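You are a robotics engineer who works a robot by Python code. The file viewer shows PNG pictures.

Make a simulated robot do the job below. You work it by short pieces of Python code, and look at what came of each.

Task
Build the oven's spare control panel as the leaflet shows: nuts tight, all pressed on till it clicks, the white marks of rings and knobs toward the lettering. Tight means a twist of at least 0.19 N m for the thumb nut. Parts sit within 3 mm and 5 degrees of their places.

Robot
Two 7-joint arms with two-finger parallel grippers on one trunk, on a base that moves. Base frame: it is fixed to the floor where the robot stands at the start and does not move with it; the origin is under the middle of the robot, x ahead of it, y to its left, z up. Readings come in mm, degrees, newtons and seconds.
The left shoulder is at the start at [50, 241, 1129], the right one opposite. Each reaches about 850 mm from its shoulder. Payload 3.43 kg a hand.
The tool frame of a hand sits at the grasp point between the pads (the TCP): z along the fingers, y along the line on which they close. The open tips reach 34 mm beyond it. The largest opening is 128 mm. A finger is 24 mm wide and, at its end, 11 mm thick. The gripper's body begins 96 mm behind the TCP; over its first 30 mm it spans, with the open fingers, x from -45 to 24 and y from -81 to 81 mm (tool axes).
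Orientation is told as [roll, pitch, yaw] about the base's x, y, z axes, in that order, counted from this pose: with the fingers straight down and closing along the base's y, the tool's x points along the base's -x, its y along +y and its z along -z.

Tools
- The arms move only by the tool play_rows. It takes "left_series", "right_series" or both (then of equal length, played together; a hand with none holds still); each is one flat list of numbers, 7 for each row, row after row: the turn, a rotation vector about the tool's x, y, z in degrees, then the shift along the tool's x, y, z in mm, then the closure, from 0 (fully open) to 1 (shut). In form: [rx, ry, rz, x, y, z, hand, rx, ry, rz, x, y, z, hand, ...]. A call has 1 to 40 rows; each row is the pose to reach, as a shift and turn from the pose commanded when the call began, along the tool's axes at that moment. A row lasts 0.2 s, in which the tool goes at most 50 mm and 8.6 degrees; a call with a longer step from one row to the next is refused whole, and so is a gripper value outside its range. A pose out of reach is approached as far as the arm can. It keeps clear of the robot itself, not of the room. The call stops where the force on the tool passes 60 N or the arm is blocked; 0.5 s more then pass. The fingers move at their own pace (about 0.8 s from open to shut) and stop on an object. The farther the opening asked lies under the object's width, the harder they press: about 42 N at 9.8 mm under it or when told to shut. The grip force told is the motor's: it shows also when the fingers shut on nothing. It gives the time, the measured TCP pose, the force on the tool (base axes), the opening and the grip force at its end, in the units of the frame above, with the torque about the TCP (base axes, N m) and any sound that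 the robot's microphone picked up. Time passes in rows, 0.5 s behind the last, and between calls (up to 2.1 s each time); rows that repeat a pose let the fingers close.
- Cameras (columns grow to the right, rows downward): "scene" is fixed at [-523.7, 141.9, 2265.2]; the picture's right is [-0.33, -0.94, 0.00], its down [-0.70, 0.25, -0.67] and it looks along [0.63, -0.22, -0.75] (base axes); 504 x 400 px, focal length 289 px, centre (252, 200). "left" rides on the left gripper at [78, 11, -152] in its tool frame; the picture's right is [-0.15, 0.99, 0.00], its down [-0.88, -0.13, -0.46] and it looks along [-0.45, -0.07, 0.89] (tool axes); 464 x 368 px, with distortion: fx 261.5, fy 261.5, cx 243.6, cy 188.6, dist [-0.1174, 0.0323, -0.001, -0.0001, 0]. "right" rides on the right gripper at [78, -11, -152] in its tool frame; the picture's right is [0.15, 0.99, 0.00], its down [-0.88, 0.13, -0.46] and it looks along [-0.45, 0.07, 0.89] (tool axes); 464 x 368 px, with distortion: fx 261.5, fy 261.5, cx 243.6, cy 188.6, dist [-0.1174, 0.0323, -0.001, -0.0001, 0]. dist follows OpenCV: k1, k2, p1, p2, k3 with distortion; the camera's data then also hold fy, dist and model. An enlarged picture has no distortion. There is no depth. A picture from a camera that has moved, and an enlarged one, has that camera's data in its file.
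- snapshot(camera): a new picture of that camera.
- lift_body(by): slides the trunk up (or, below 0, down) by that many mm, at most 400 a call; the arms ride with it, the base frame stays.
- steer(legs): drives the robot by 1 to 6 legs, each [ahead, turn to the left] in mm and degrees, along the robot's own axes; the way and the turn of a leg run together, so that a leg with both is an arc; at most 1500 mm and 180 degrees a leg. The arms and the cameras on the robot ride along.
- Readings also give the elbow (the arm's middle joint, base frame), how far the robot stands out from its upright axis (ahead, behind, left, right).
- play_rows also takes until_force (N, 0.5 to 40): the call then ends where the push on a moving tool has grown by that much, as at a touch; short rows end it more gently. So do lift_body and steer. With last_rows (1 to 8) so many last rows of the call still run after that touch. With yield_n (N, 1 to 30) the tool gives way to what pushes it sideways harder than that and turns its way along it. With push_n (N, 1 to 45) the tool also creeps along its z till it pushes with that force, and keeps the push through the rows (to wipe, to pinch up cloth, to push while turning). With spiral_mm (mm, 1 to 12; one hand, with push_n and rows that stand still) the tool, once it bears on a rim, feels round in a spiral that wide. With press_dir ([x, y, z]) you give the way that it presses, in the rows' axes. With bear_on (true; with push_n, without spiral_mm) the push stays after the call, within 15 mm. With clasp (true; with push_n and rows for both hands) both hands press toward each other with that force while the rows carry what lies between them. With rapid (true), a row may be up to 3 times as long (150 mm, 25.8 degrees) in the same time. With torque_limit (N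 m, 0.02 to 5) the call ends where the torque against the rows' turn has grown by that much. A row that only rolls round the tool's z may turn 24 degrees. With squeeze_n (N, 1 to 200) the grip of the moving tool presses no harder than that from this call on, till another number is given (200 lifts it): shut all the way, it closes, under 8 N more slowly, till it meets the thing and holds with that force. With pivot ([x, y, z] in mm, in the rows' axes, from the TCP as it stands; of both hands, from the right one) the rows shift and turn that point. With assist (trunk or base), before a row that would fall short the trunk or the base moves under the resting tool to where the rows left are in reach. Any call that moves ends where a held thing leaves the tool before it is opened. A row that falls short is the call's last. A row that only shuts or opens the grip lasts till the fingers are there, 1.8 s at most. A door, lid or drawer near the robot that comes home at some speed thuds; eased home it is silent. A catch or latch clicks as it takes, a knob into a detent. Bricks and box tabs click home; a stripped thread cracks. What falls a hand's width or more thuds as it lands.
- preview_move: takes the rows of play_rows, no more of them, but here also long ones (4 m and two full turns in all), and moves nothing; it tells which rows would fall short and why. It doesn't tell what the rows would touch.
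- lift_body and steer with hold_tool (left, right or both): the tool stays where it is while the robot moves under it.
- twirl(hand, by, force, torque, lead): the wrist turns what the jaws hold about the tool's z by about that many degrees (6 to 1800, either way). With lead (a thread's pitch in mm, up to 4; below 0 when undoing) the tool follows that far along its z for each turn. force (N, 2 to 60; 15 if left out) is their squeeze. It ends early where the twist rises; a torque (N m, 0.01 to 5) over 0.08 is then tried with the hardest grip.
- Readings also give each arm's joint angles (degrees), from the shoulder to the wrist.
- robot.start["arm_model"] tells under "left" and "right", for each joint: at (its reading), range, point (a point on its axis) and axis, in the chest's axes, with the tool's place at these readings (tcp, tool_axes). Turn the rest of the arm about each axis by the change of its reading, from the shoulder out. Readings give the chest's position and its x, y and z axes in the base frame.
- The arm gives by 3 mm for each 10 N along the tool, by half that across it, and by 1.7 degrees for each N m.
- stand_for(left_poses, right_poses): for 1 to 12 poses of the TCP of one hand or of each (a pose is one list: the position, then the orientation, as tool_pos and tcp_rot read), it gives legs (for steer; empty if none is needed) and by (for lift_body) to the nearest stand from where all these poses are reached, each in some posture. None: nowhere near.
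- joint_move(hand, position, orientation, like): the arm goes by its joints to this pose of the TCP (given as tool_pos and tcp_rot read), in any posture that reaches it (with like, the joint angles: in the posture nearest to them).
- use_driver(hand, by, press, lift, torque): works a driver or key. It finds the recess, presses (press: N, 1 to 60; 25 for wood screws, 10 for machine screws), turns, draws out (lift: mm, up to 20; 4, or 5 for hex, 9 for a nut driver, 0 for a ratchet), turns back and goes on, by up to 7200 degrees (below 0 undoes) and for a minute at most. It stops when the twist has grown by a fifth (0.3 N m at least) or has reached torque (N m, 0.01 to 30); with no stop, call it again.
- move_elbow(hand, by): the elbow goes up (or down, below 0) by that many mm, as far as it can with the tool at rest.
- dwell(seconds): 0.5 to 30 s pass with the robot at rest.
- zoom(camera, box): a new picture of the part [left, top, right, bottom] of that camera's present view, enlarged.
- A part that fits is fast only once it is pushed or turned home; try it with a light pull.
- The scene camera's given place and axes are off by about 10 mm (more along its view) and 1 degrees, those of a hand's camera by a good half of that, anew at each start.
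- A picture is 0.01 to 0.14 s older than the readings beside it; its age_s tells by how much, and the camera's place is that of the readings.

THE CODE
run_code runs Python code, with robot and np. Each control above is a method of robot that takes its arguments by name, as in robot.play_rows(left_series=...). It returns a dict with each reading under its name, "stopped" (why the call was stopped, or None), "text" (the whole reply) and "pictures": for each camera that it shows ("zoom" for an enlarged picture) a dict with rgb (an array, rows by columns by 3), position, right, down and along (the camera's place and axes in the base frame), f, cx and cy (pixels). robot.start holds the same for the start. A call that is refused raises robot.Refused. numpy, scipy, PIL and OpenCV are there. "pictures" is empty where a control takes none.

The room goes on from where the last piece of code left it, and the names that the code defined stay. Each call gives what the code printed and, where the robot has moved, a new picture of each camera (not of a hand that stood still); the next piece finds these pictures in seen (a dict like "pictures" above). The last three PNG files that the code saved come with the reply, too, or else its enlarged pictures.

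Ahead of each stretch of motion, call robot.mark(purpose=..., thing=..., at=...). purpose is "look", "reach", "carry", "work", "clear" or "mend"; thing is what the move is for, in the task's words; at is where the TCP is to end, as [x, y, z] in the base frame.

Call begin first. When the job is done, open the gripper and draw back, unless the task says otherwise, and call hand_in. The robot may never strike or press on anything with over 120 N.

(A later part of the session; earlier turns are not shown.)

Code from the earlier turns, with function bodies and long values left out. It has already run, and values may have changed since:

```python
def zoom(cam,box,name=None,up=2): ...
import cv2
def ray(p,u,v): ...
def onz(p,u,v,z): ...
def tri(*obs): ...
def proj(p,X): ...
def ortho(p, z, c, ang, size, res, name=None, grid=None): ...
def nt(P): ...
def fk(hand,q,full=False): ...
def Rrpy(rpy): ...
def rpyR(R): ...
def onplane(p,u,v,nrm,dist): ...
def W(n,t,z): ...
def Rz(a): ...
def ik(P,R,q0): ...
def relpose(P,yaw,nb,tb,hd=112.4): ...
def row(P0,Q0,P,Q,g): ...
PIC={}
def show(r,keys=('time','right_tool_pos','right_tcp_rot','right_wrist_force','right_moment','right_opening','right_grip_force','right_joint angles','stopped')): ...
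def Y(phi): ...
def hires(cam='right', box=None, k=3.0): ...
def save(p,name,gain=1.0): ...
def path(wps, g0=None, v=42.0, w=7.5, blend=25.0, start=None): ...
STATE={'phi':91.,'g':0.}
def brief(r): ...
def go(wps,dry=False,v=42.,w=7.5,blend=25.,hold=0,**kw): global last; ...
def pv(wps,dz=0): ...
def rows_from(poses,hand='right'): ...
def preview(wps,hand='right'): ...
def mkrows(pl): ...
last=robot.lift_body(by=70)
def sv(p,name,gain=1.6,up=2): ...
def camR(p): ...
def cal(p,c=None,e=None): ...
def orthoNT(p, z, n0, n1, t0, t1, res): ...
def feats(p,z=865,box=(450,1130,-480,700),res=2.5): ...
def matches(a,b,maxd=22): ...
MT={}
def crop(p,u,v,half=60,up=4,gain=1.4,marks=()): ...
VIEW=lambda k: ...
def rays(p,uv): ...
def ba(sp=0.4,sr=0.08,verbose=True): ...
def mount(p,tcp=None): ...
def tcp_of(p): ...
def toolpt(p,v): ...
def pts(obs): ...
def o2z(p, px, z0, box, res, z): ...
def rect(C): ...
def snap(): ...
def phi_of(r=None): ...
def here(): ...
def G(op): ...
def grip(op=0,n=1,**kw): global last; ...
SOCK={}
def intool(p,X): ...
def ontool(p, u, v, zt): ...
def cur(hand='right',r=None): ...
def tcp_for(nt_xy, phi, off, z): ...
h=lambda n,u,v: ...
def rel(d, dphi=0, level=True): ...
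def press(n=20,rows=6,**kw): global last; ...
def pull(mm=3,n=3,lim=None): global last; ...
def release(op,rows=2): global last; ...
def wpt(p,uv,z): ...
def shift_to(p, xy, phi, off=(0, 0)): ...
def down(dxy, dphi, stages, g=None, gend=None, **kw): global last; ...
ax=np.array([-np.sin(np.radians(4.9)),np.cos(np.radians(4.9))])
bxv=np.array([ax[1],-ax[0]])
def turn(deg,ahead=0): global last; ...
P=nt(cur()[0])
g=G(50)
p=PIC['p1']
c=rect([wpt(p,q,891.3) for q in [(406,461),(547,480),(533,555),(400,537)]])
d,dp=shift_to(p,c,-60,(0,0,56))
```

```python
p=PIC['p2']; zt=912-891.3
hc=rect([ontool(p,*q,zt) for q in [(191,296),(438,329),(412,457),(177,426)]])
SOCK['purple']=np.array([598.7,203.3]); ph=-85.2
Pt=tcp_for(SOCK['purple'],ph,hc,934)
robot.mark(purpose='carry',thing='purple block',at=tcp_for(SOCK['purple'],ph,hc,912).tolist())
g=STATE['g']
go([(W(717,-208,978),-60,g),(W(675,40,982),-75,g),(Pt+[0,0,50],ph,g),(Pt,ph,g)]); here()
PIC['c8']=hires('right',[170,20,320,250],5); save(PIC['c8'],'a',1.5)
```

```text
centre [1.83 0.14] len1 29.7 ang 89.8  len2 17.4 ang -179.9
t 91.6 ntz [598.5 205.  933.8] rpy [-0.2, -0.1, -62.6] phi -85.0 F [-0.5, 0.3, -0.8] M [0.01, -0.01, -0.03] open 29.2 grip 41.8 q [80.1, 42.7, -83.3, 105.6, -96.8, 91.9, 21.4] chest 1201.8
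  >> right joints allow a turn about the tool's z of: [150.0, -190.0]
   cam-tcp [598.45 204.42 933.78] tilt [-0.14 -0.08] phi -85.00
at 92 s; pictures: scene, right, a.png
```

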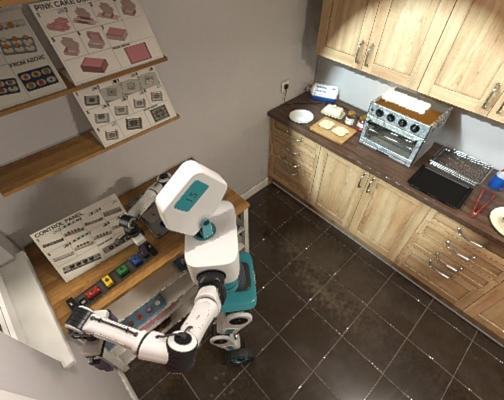

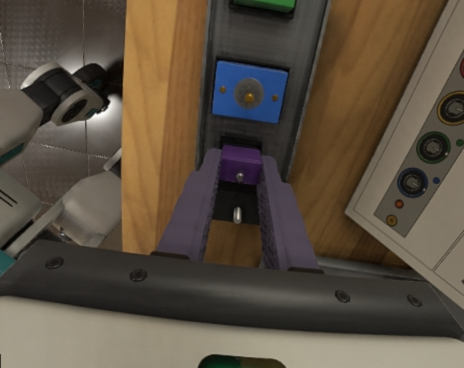

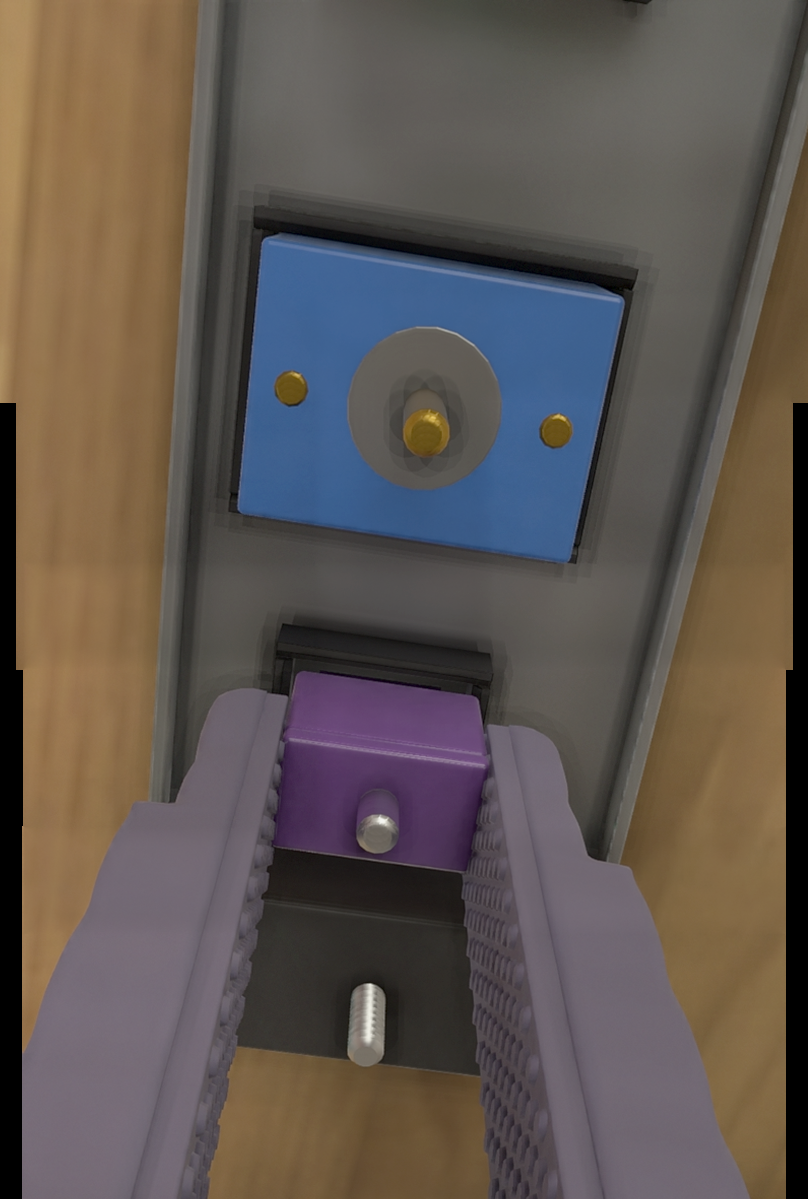

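```python
p=PIC['c8']
cb=rect([wpt(p,q,892.3) for q in [(261,237),(624,297),(571,564),(237,513)]])
r1_,r2_=wpt(p,(277,642),873.5),wpt(p,(494,671),873.5); t1_=(r1_+r2_)[:2]/2-12.5*ax; print(r1_,r2_,t1_,cb-55*ax)
hh=rect([ontool(p,*q,20.7) for q in [(285,740),(489,767),(468,873),(274,847)]])
print('stud tip',pts([('c8',366,1049),('c6',258,543)]))
tg=(t1_+cb-55*ax)/2; d,dp=shift_to(p,tg,-85.2,(hh[0],hh[1],50)); print(tg,d,dp)
down(d*0.8,dp,[(-8,4),(-27,2.5)],until_force=9);
```

```text
centre [592.49 257.8 ] len1 49.9 ang 4.9  len2 36.7 ang -84.6
[578.2 213.5 873.5] [615.2 217.1 873.5] [597.8 202.8] [597.2 203. ]
centre [1.47 0.21] len1 29.4 ang 89.9  len2 17.3 ang 179.8
stud tip (array([606.2, 163. , 914. ]), array([0.7, 0.7]))
[597.5 202.9] [-1.  -2.4] -0.20525445337216297
t 94.3 ntz [598.9 201.  911.7] rpy [-0.2, -0.2, -62.9] phi -85.3 F [0.5, -1.2, 0.6] M [0.03, 0.01, 0.02] open 29.2 grip 41.7 q [77.8, 42.8, -84.5, 105.8, -99.2, 89.8, 22.0] chest 1201.8
  >> right joints allow a turn about the tool's z of: [150.0, -190.0]
  >> stopped in row 10 (right hand): the force on the tool changed by as much as was asked; the commanded pose now lies on the row's line, as far along as the tool got
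   cam-tcp [598.43 201.02 911.83] tilt [-0.09 -0.16] phi -85.38
at 94 s; pictures: scene, right
```

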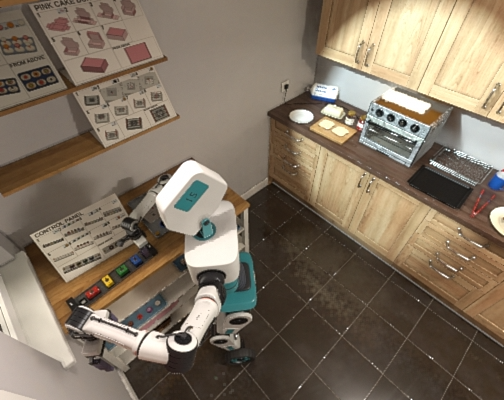

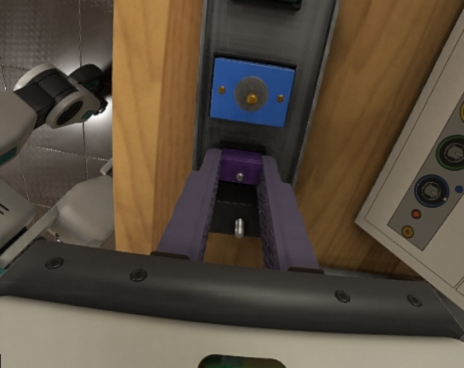

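```python
robot.mark(purpose='clear',thing='purple block',at=W(598,201,975).tolist())
release(40,1)
robot.mark(purpose='reach',thing='white block',at=W(752.4,-288.2,913).tolist())
P=nt(cur()[0]); g=G(40)
go([(W(P[0],P[1],975),-85,g),(W(690,30,975),-85,g),(W(752,-282,972),-84.6,g),(W(752.4,-288.2,948),-84.6,g)]); here()
PIC['w1']=hires('right',[130,40,350,260],4); save(PIC['w1'],'a',1.3)
```

```text
t 95.2 ntz [596.2 201.2 912. ] rpy [-0.2, -0.2, -62.9] phi -85.3 F [-0.2, -0.2, -0.6] M [0.0, -0.02, -0.01] open 40.1 grip 0.1 q [77.8, 42.7, -84.5, 105.7, -99.2, 89.8, 22.1] chest 1201.8
  >> right_mean force: [0.82, -0.17, 0.36]
  >> right joints allow a turn about the tool's z of: [150.0, -190.0]
t 99.1 ntz [ 754.1 -291.7  948.7] rpy [0.1, -0.3, -62.0] phi -84.4 F [0.1, 0.9, 0.3] M [0.0, -0.01, 0.04] open 40.1 grip 0.1 q [81.9, 132.1, -91.1, 114.5, -88.2, 81.2, -59.4] chest 1202.9
  >> right joints allow a turn about the tool's z of: [230.0, -110.0]
   cam-tcp [ 754.56 -291.1   948.44] tilt [ 0.17 -0.23] phi -84.39
at 99 s; pictures: scene, right, a.png
```

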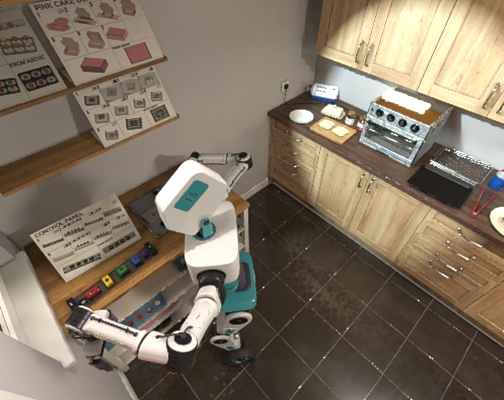

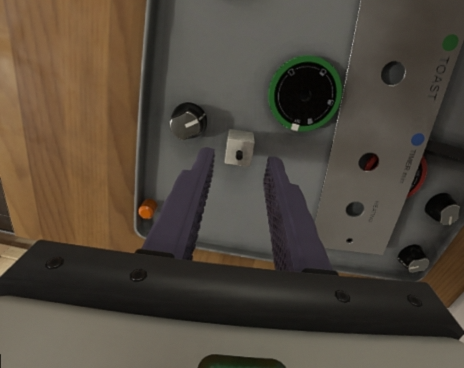

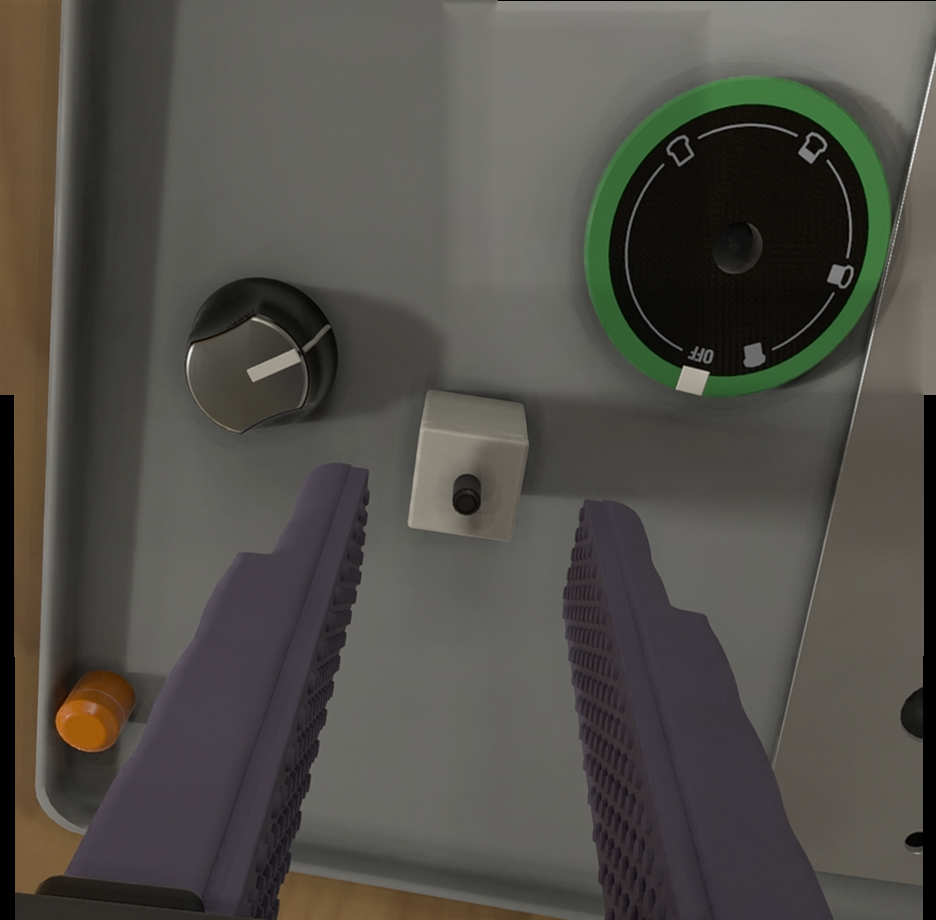

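```python
p=PIC['w1']
c=rect([wpt(p,q,891.3) for q in [(420,428),(529,441),(511,542),(407,528)]])
d,dp=shift_to(p,c,-84.8,(0,0,57)); print(d,dp)
down(d*0.7,dp,[(-28,13),(-36,4)],g=G(37),gend=G(8))
PIC['w2']=hires('right',[190,110,290,220],6); save(PIC['w2'],'a',1.3)
```

```text
centre [ 753.82 -288.19] len1 22.9 ang 6.3  len2 22.9 ang -84.8
[-1.5  2.5] -0.4101808366845603
t 100.9 ntz [ 754.  -287.1  912.4] rpy [0.1, -0.3, -62.5] phi -84.9 F [0.2, -0.3, -0.3] M [0.0, 0.0, 0.0] open 22.3 grip 41.7 q [82.9, 130.4, -98.4, 114.0, -91.6, 75.4, -57.6] chest 1203.4
  >> right_mean force: [-0.17, -0.23, 0.27]
  >> right joints allow a turn about the tool's z of: [230.0, -110.0]
   cam-tcp [ 753.57 -287.1   912.31] tilt [ 0.16 -0.29] phi -84.96
at 101 s; pictures: scene, right, a.png
```

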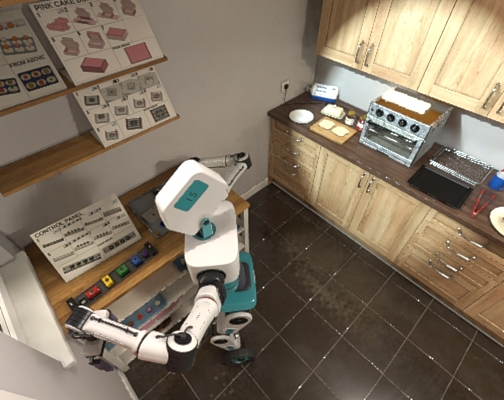

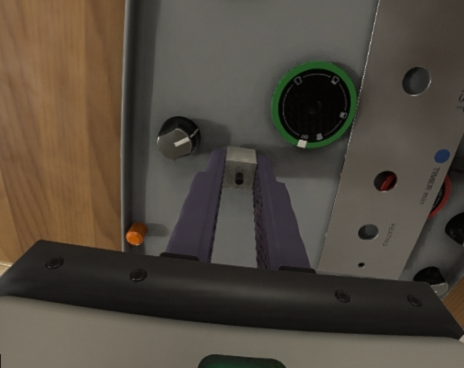

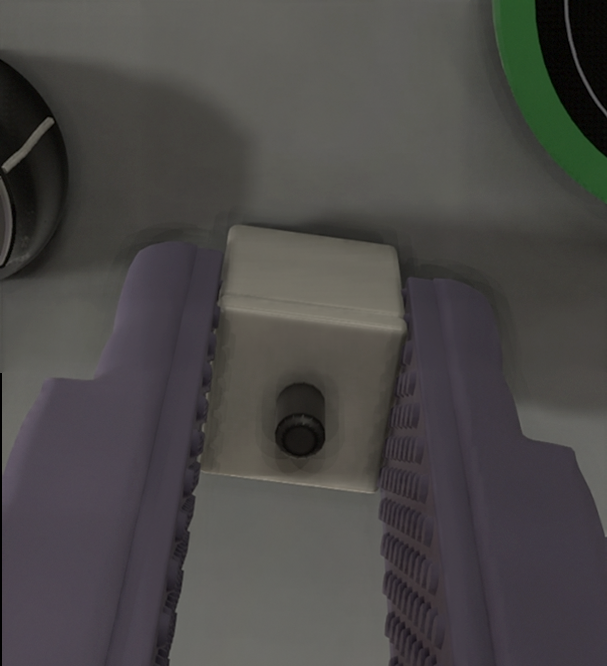

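```python
p=PIC['w2']; zt=912.35-891.3
hc=rect([ontool(p,*q,zt) for q in [(218,306),(408,331),(377,494),(200,471)]])
SOCK['white']=np.array([567.6,558.2]); ph=-85.2
Pt=tcp_for(SOCK['white'],ph,hc,934)
robot.mark(purpose='carry',thing='white block',at=tcp_for(SOCK['white'],ph,hc,912).tolist())
g=STATE['g']
go([(W(753,-287,980),-85,g),(W(690,20,990),-115,g)])
turn(36)
go([(Pt+[0,0,50],ph,g),(Pt,ph,g)]); here()
PIC['c9']=hires('right',[150,0,340,250],5); save(PIC['c9'],'a',1.5)
```

```text
centre [-1.66  0.11] len1 22.8 ang 89.8  len2 22.5 ang 179.8
t 103.7 ntz [690.6  21.3 991.1] rpy [-0.2, 0.2, -92.3] phi -114.7 F [0.4, 0.2, -0.3] M [-0.02, 0.0, 0.01] open 21.9 grip 42.1 q [79.6, 81.9, -74.4, 123.7, -88.2, 94.9, 30.3] chest 1204.8
  >> right joints allow a turn about the tool's z of: [140.0, -200.0]
t 105.9 ntz [550.2 304.2 990.5] rpy [-0.4, 0.3, -55.7] phi -78.1 F [0.3, 0.2, -0.3] M [0.01, -0.02, -0.02] open 21.9 grip 42.1 q [79.6, 81.9, -74.4, 123.7, -88.2, 94.8, 30.2] chest 1204.8
   heading 90.6 base [ 192.8  -50.9 1204.8] shoulder [ 433.2    1.7 1204.7]
t 108.4 ntz [568.5 558.2 935.5] rpy [0.1, 0.1, -62.6] phi -85.0 F [0.2, -0.7, -0.4] M [-0.03, 0.01, -0.03] open 21.9 grip 42.1 q [80.6, 37.7, -76.3, 48.8, -100.9, 91.0, 5.7] chest 1204.8
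  >> right joints allow a turn about the tool's z of: [170.0, -170.0]
   cam-tcp [568.01 558.44 935.  ] tilt [0.13 0.06] phi -84.98
at 108 s; pictures: scene, right, left, a.png
```

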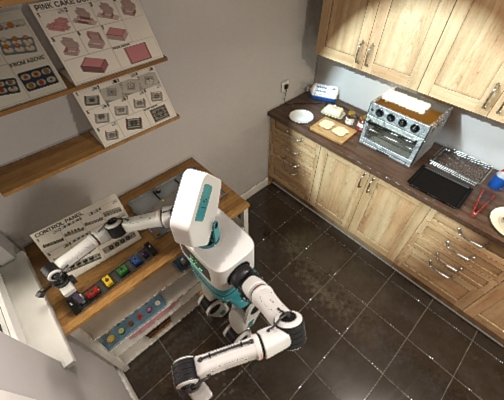

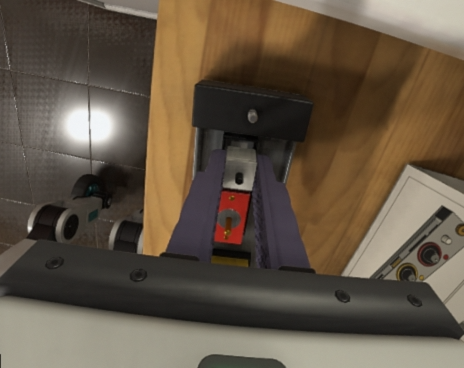

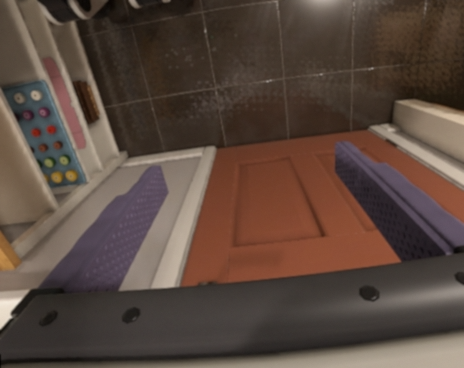

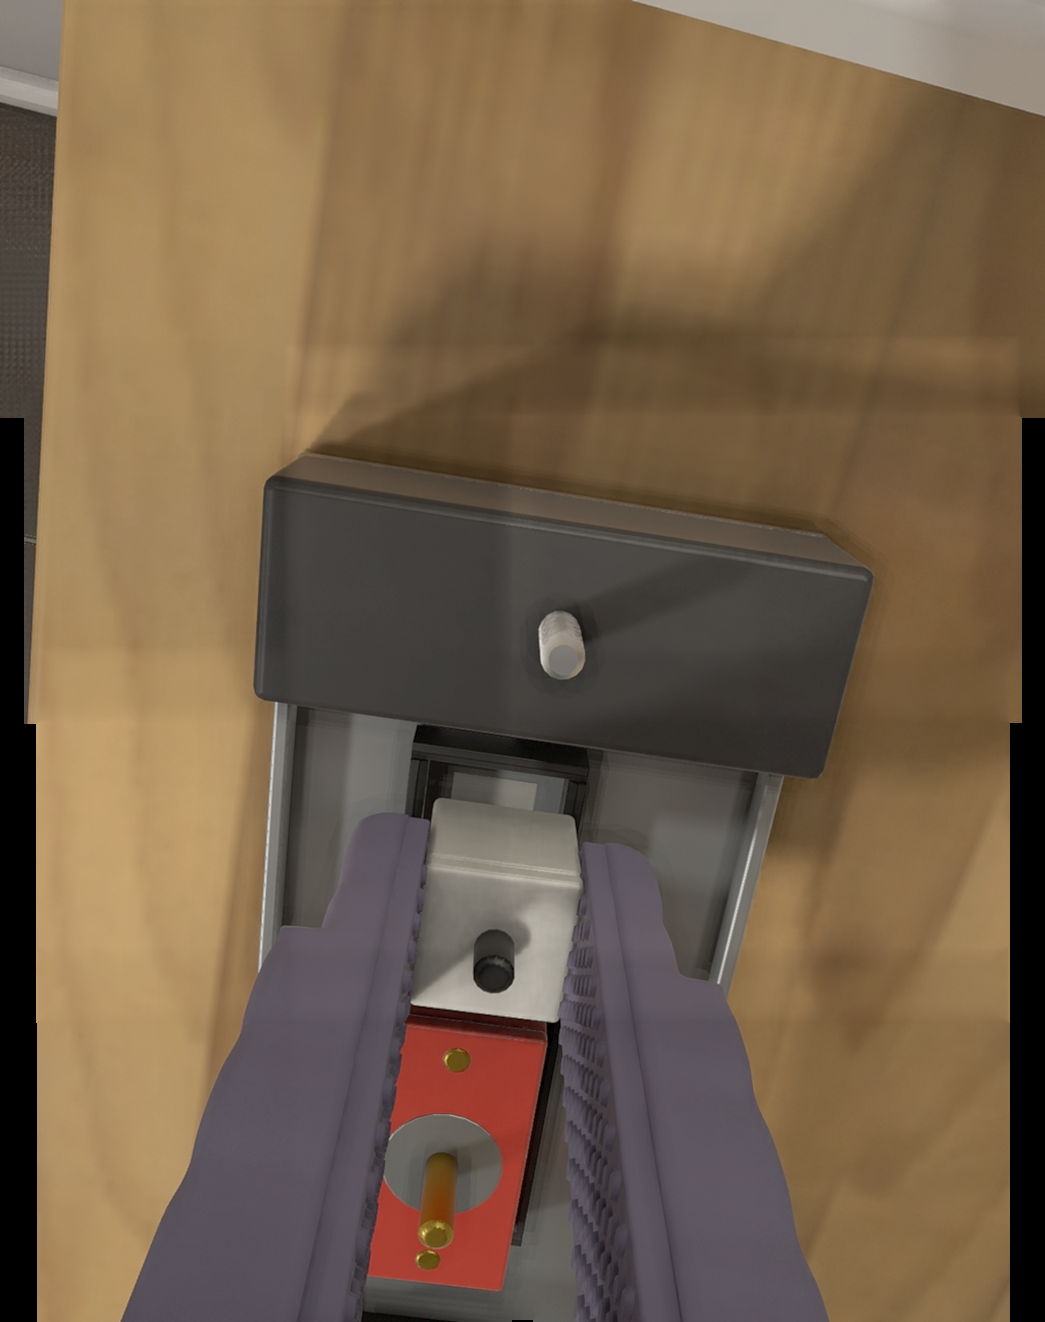

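```python
p=PIC['c9']
r1_,r2_=wpt(p,(411,753),873.5),wpt(p,(588,777),873.5); t1_=(r1_+r2_)[:2]/2-15*ax; print(r1_,r2_,t1_)
print('pad',wpt(p,(537,784),863.1),'-> centre',wpt(p,(537,784),863.1)[:2]-7.5*ax-7.5*bxv)
print('red rivets',wpt(p,(456,1059),892.8),wpt(p,(428,1259),892.8),'disc',wpt(p,(442,1164),892))
print('post',rect([wpt(p,q,894) for q in [(264,478),(875,569),(822,779),(253,696)]]))
print('stud',pts([('c9',563,660),('c2',777,174)]),wpt(p,(563,660),913))
hh=rect([ontool(p,*q,21) for q in [(425,866),(583,885),(559,1022),(409,1003)]])
d,dp=shift_to(p,t1_,-85.2,(hh[0],hh[1],50)); print(d,dp)
```

```text
[549.8 570.5 873.5] [579.9 573.3 873.5] [566.1 556.9]
pad [572.7 566.8 863.1] -> centre [565.9 558.7]
red rivets [568.1 525.1 892.8] [572.2 481.2 892.8] disc [570.4 502.4 892. ]
centre [567.35 599.2 ] len1 87.2 ang 5.2  len2 31.0 ang -84.5
post [567.3 599.2]
stud (array([568.3, 599.9, 911.8]), array([0.9, 0.9])) [567.3 600.  913. ]
centre [-1.52  0.06] len1 22.9 ang 89.3  len2 22.6 ang 179.6
[-1.7 -0.3] -0.2356174109014546
at 108 s; pictures: none, as the robot has not moved
```

```python
d,dp=shift_to(p,(565.8,558.1),-85.2,(hh[0],hh[1],50)); print(d,dp)
down(d*0.8,dp,[(-8,4),(-28,2.5)],until_force=9);
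```

```text
[-2.1  0.9] -0.2356174109014546
t 110.4 ntz [565.6 560.3 922.1] rpy [0.1, 0.0, -63.0] phi -85.4 F [0.8, -0.2, 2.9] M [-0.02, 0.01, 0.02] open 21.9 grip 41.9 q [79.6, 36.7, -76.5, 47.6, -101.2, 89.6, 5.9] chest 1204.8
  >> right joints allow a turn about the tool's z of: [170.0, -170.0]
  >> stopped in row 8 (right hand): the force on the tool changed by as much as was asked; the commanded pose now lies on the row's line, as far along as the tool got
   cam-tcp [565.81 560.3  922.05] tilt [0.12 0.09] phi -85.47
at 110 s; pictures: scene, right
```

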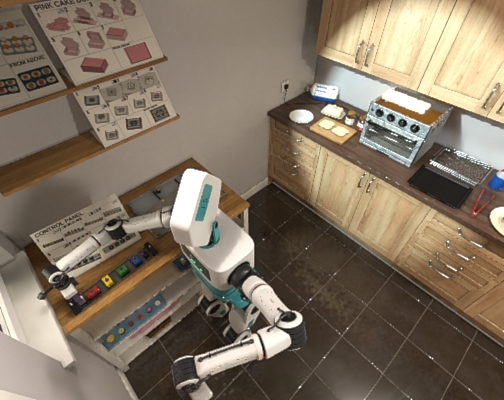

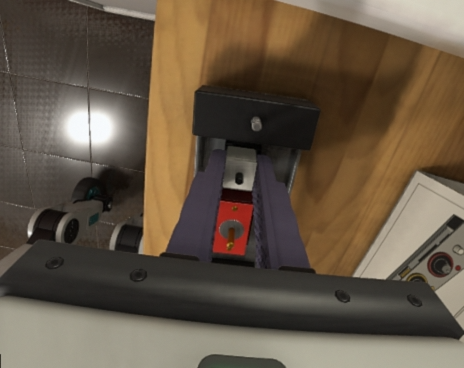

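```python
PIC['c10']=hires('right',[185,80,325,255],6); save(PIC['c10'],'a',1.7)
```

```text
at 110 s; pictures: a.png
```

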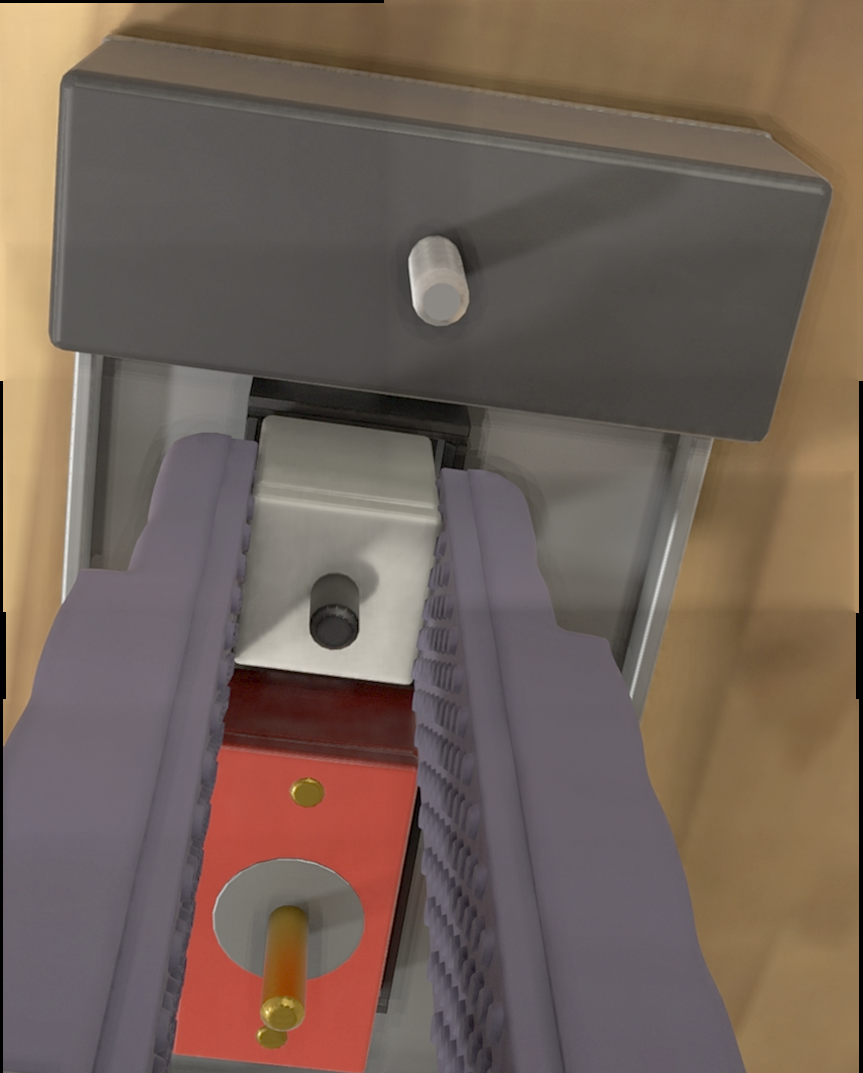

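```python
p=PIC['c10']
r1_,r2_=wpt(p,(246,414),873.5),wpt(p,(468,443),873.5); t1_=(r1_+r2_)[:2]/2-15*ax; print(r1_,r2_,t1_)
cpost=rect([wpt(p,q,894) for q in [(62,74),(834,180),(765,442),(47,346)]]); t2_=cpost+np.array([567.5-569.2,558.3-598.5]); 
cr=wpt(p,(289,919),892); print(t2_,cr[:2]+55*ax)
hh=rect([ontool(p,*q,21) for q in [(250,497),(443,521),(412,685),(233,662)]])
print('block',nt(toolpt(p,[hh[0],hh[1],50])))
d,dp=shift_to(p,(t1_+t2_+cr[:2]+55*ax)/3,-85.0,(hh[0],hh[1],50)); print(d,dp)
down(d,dp,[(-1,0.5),(-15,2)],until_force=10);
```

```text
[551.3 569.4 873.5] [581.5 572.1 873.5] [567.7 555.8]
centre [568.88 598.73] len1 87.0 ang 5.2  len2 31.0 ang -85.1
[567.2 558.5] [567.1 557.1]
centre [-1.61  0.07] len1 23.1 ang 89.5  len2 22.6 ang 179.6
block [566.3 558.8 872. ]
[ 1.  -1.7] 0.533206134843482
t 112.4 ntz [566.6 557.5 911.7] rpy [0.2, 0.1, -62.7] phi -85.1 F [2.2, 1.0, 8.5] M [-0.09, -0.14, -0.02] open 21.9 grip 41.9 q [78.5, 36.8, -76.7, 47.6, -101.3, 88.4, 5.5] chest 1205.1
  >> right joints allow a turn about the tool's z of: [170.0, -170.0]
   cam-tcp [566.61 558.22 911.69] tilt [0.29 0.13] phi -85.05
at 112 s; pictures: scene, right
```

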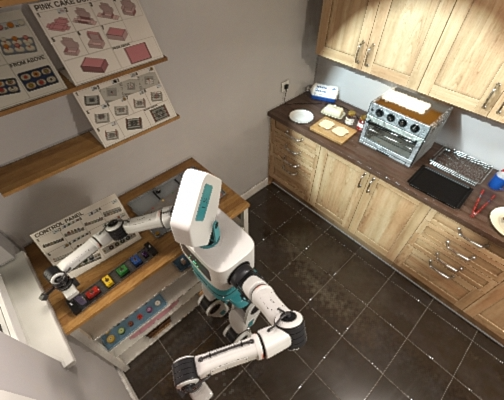

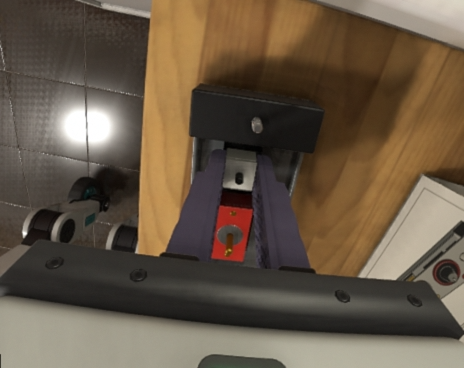

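```python
def release(op,up=0,rows=1):
    global last
    last=robot.play_rows(right_series=[0,0,0,0,0,-float(up),G(op)]*rows if not up else [0,0,0,0,0,-float(up),STATE['g'],0,0,0,0,0,-float(up),G(op)]); STATE['g']=G(op); brief(last)
robot.mark(purpose='clear',thing='white block',at=W(567,558,980).tolist())
release(36,up=3.5)
robot.mark(purpose='reach',thing='plate',at=W(860,-151,897).tolist())
P=nt(cur()[0]); g=G(36)
go([(W(P[0],P[1],975),-85,g),(W(560,300,1000),-60,G(90))])
PIC['c11']=hires('right',[0,0,464,290],3); save(PIC['c11'],'a',1.3)
turn(-28)
go([(W(850,-140,985),-80,G(108)),(W(860,-151,945),-79.2,G(108))]); here()
PIC['pl1']=hires('right',[60,0,420,290],4); save(PIC['pl1'],'b',1.3)
```

```text
t 113.4 ntz [566.2 559.1 908.9] rpy [-0.1, -0.2, -62.6] phi -85.0 F [-0.2, 0.5, -0.8] M [-0.01, 0.03, 0.01] open 35.7 grip 0.1 q [78.5, 36.5, -76.6, 46.8, -101.1, 88.6, 5.0] chest 1206.4
  >> right joints allow a turn about the tool's z of: [170.0, -170.0]
t 116.2 ntz [561.2 300.2 998.1] rpy [0.0, 0.3, -37.3] phi -59.7 F [-0.4, -0.4, -0.7] M [0.03, 0.02, 0.03] open 92.8 grip 0.0 q [75.9, 83.4, -69.2, 123.3, -87.6, 96.4, 10.0] chest 1206.4
  >> right joints allow a turn about the tool's z of: [160.0, -180.0]
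t 118.2 ntz [680.7  95.  997.7] rpy [0.0, 0.2, -64.9] phi -87.3 F [-0.5, -0.4, -0.1] M [-0.01, 0.02, 0.02] open 90.3 grip 0.1 q [75.8, 83.3, -69.2, 123.3, -87.7, 96.3, 10.6] chest 1206.4
   heading 63.5 base [ 192.6  -50.7 1206.4] shoulder [ 430.5 -113.7 1206.4]
t 120.9 ntz [ 860.3 -152.4  946. ] rpy [-0.1, -0.2, -56.5] phi -78.9 F [-0.6, 0.4, 0.0] M [0.0, -0.05, -0.04] open 111.0 grip 0.1 q [74.4, 116.1, -86.9, 97.8, -84.8, 78.4, -56.3] chest 1209.6
  >> right joints allow a turn about the tool's z of: [230.0, -110.0]
   cam-tcp [ 859.78 -151.19  946.17] tilt [-0.05 -0.19] phi -78.95
at 121 s; pictures: scene, right, left, a.png, b.png
```

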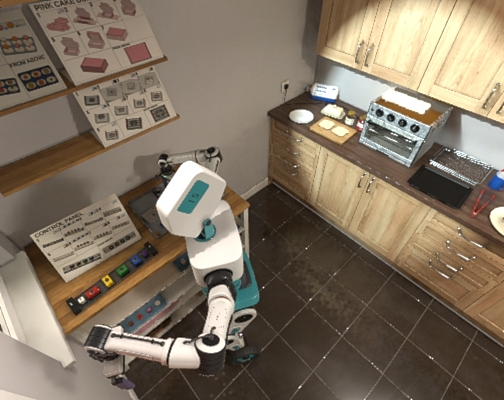

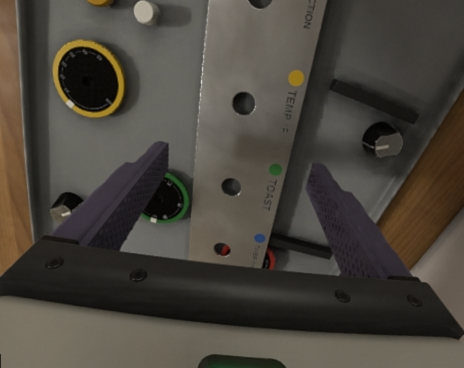

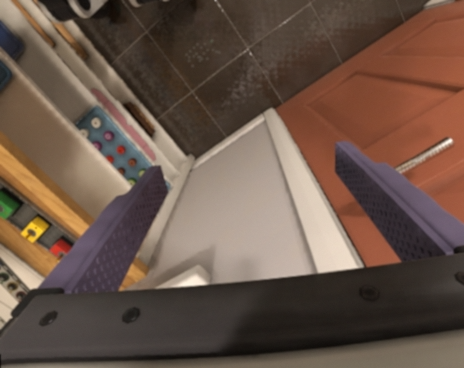

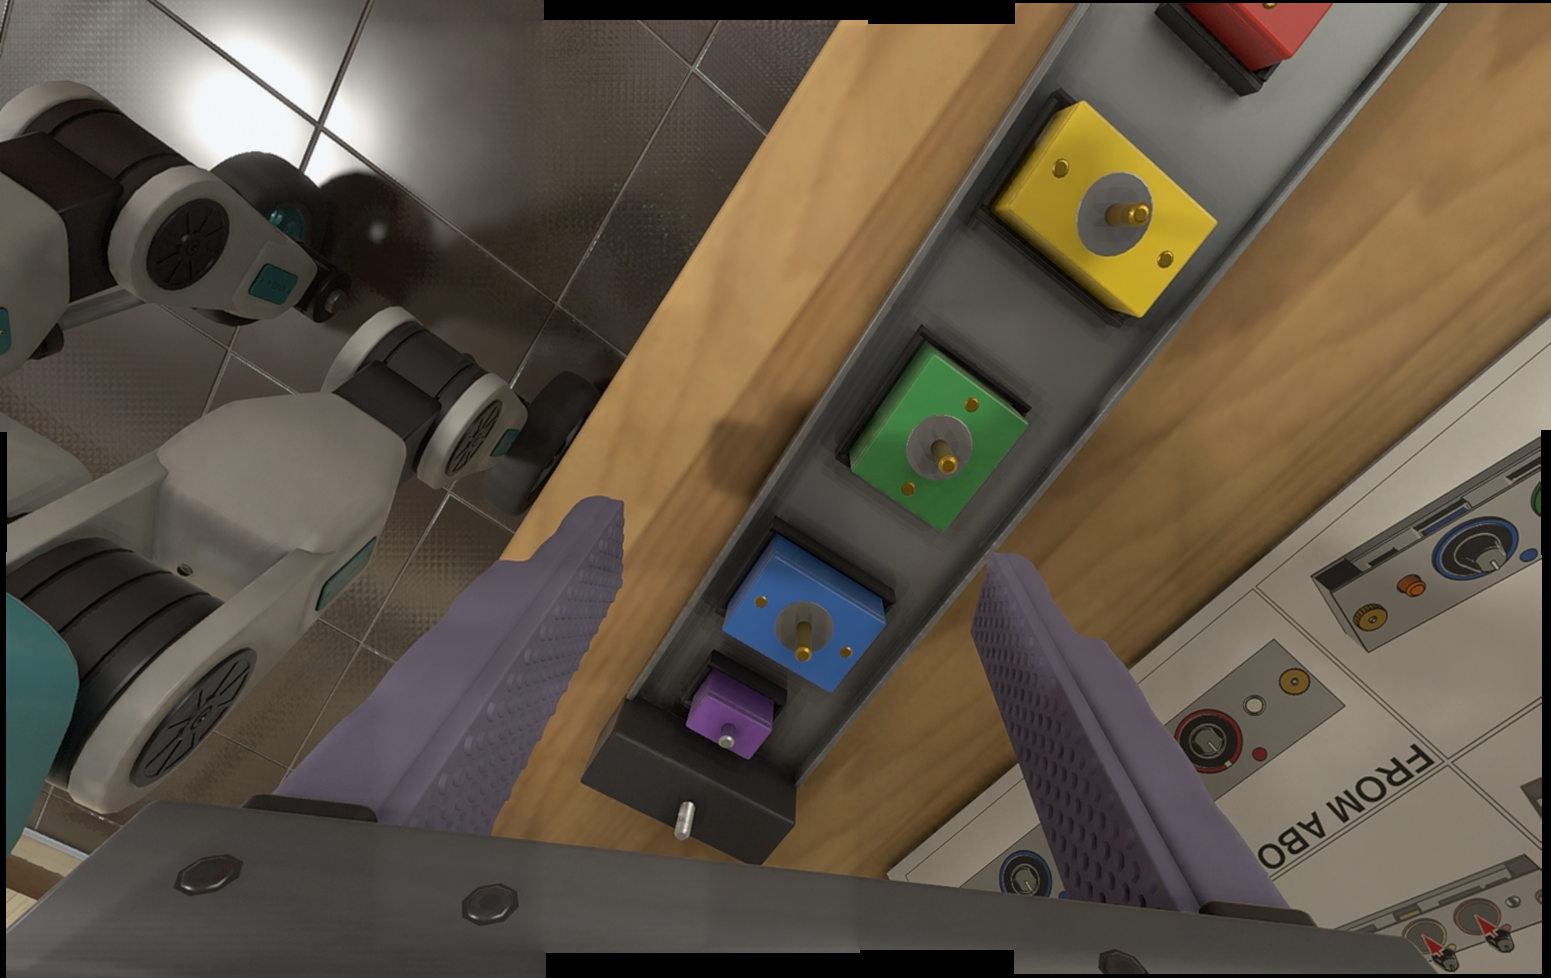

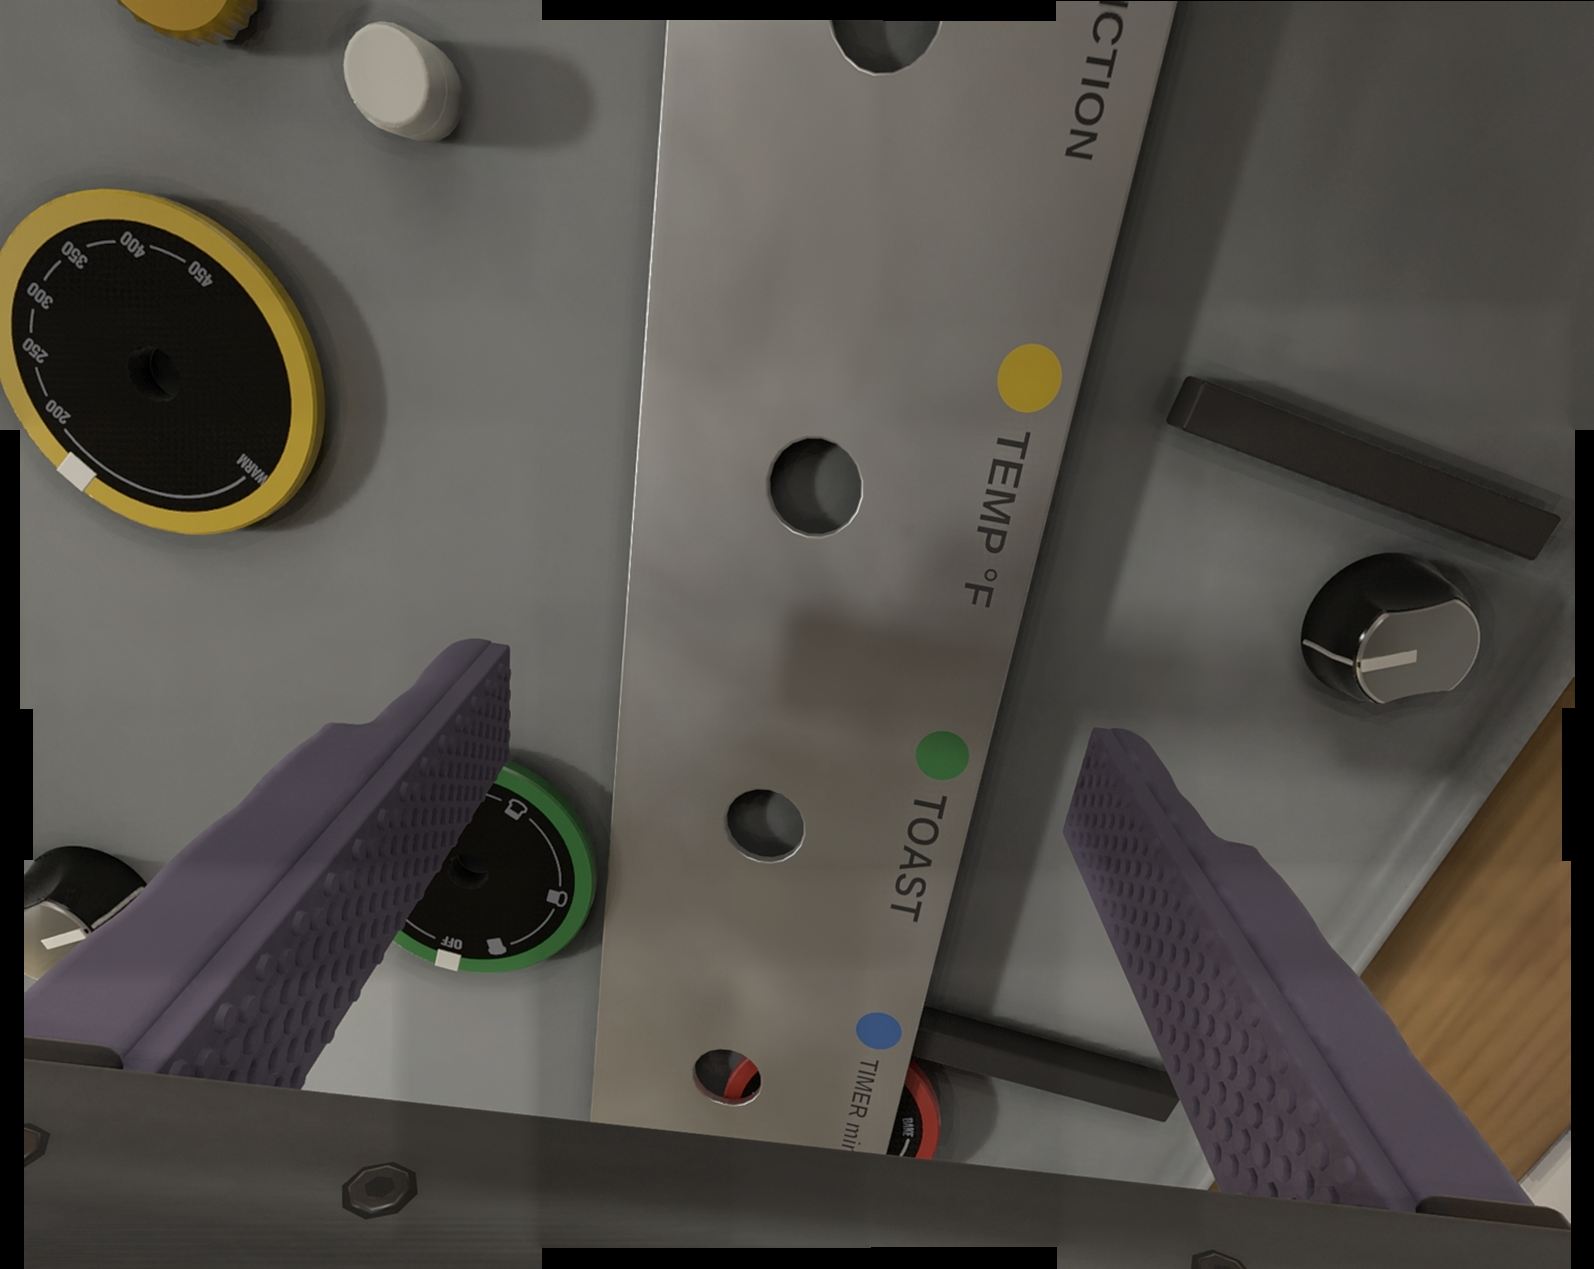

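```python
VIEW=lambda k: 's' if k.startswith('s_') else {'c1a':'c1','c1b':'c1','c1h':'c1','t1h':'t1','r1h':'r1','b0h':'b0','r3':'r2','fing0':'c1'}.get(k,k)
tv=['t1','r1','y1','g1','b0','b1','w1','p1','pl1']
FE={}
for k in tv: FE[k]=feats(PIC[k],z=871,box=(640,1040,-430,120),res=3)
for i,a_ in enumerate(tv):
    for b_ in tv[i+1:]:
        m=matches(a_,b_,maxd=6)
        m=[(x,y) for x,y in m if tri((cal(PIC[a_]),*x),(cal(PIC[b_]),*y))[1][0]<1.2]
        if len(m)>4: MT[a_,b_]=m[:120]
CAL,EV=ba(sp=0.6,sr=0.06)
```

```text
s_ra t1 4 med abs 0.53
d0 c1 19 med abs 1.10
c1 t1 13 med abs 0.21
c1 r1 8 med abs 0.05
t1 r1 98 med abs 0.05
r1 r2 29 med abs 0.37
t1 r2 8 med abs 0.11
t1 g1 56 med abs 0.10
t1 b0 24 med abs 0.10
t1 pl1 61 med abs 0.07
r1 y1 7 med abs 0.32
r1 g1 21 med abs 0.10
r1 b0 7 med abs 0.20
r1 pl1 24 med abs 0.09
g1 b0 63 med abs 0.07
g1 pl1 107 med abs 0.03
b0 w1 23 med abs 0.09
b0 p1 8 med abs 0.41
b0 pl1 73 med abs 0.04
s_rb c1a 6 med abs 0.41
c1b c2 9 med abs 0.12
c1 c2 1 med abs 0.38
fingers [ 0.4  0.2 -0.2 -0.7  0.1  0.2 -0.3  0.8 -0.  -0.   0.  -0.1]
cal [ 3.3  -1.66 -3.93 -1.04 -0.14  0.03 11.75  0.56 34.18] 
sd  [0.27 0.57 1.26 0.1  0.06 0.05 0.13 0.27 0.97]
b0 [ 0.24  0.12 -0.38  0.03  0.   -0.02]
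c1 [ 0.03  0.03  0.59  0.02 -0.03 -0.02]
c2 [ 0.06 -0.   -0.01 -0.01 -0.01  0.03]
d0 [ 0.17 -0.19 -0.26 -0.03  0.   -0.03]
g1 [-0.97 -0.56  0.24 -0.03  0.01 -0.02]
p1 [ 0.39  0.46 -0.29  0.01 -0.01 -0.  ]
pl1 [ 0.81 -0.87  0.04 -0.04 -0.02  0.01]
r1 [-0.34  0.66  0.03  0.03  0.01  0.03]
r2 [ 0.53 -0.05  0.01 -0.01 -0.01  0.02]
s [-1.1  -0.61  1.71 -0.01  0.    0.04]
t1 [-0.21  0.51 -0.09  0.02 -0.02 -0.05]
w1 [-0.71 -0.03 -0.06 -0.01  0.05  0.02]
y1 [ 0.11 -0.01 -0.02 -0.   -0.    0.01]
at 121 s; pictures: none, as the robot has not moved
```

```python
def cale(n): return cal(PIC[n],None,EV.get(VIEW(n)))
XS=[]
for (a_,b_),m in MT.items():
    if a_ in tv and b_ in tv:
        A,B=cale(a_),cale(b_)
        if np.linalg.norm(A['position']-B['position'])<90: continue
        for x,y in m:
            X,e=tri((A,*x),(B,*y))
            if e[0]<0.15: XS.append(nt(X))
XS=np.array(XS); u0=np.array([np.cos(np.radians(10.8)),np.sin(np.radians(10.8))])
bb=(XS[:,:2]-[856.7,-152])@u0; aa=(XS[:,:2]-[856.7,-152])@np.array([-u0[1],u0[0]])
m=(bb>-38)&(bb<50)&(np.abs(XS[:,2]-871-0.17*bb)<2.5)
for it in range(3):
    co=np.linalg.lstsq(np.c_[np.ones(m.sum()),aa[m],bb[m]],XS[m,2],rcond=None)[0]; rs=XS[:,2]-co[0]-co[1]*aa-co[2]*bb; m=m&(np.abs(rs)<2.5*rs[m].std())
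print(m.sum(),list(co.round(4)),rs[m].std(),np.percentile(bb[m],[0,10,50,90,100]))
PO=W(856.7,-152,co[0]); ea=W(-u0[1],u0[0],co[1]); eb=W(u0[0],u0[1],co[2]); ea/=np.linalg.norm(ea); eb-=ea*(ea@eb); eb/=np.linalg.norm(eb)
def flat(p,O,ea,eb,a0,a1,b0,b1,res):
    A,B=np.meshgrid(a1-(np.arange(int((a1-a0)*res))+.5)/res,b1-(np.arange(int((b1-b0)*res))+.5)/res)
    X=O+A[...,None]*ea+B[...,None]*eb; q=proj(p,X.reshape(-1,3)).reshape(A.shape+(2,)).astype(np.float32)
    q[((X-p['position'])@p['along'])<=0]=-1
    return cv2.remap(p['rgb'],q[...,0],q[...,1],cv2.INTER_CUBIC)
save(np.vstack([flat(cale(n),PO,ea,eb,-250,250,-55,60,3) for n in ('t1h','pl1','b0h')]),'a',1.3)
# tray floor height from things standing on it
print('bar ends',pts([('pl1',1187,377),('g1',690,34)]),pts([('pl1',1561,518),('g1',1003,195)]))
```

```text
396 [np.float64(872.399), np.float64(-0.0022), np.float64(0.1469)] 0.13934220606700495 [ 4.9 34.5 37.3 40.5 41.7]
bar ends (array([914.3, -65.3, 864.3]), array([0.1, 0.1])) (array([1000.5,  -63.9,  871.7]), array([0.5, 0.5]))
at 121 s; pictures: a.png
```

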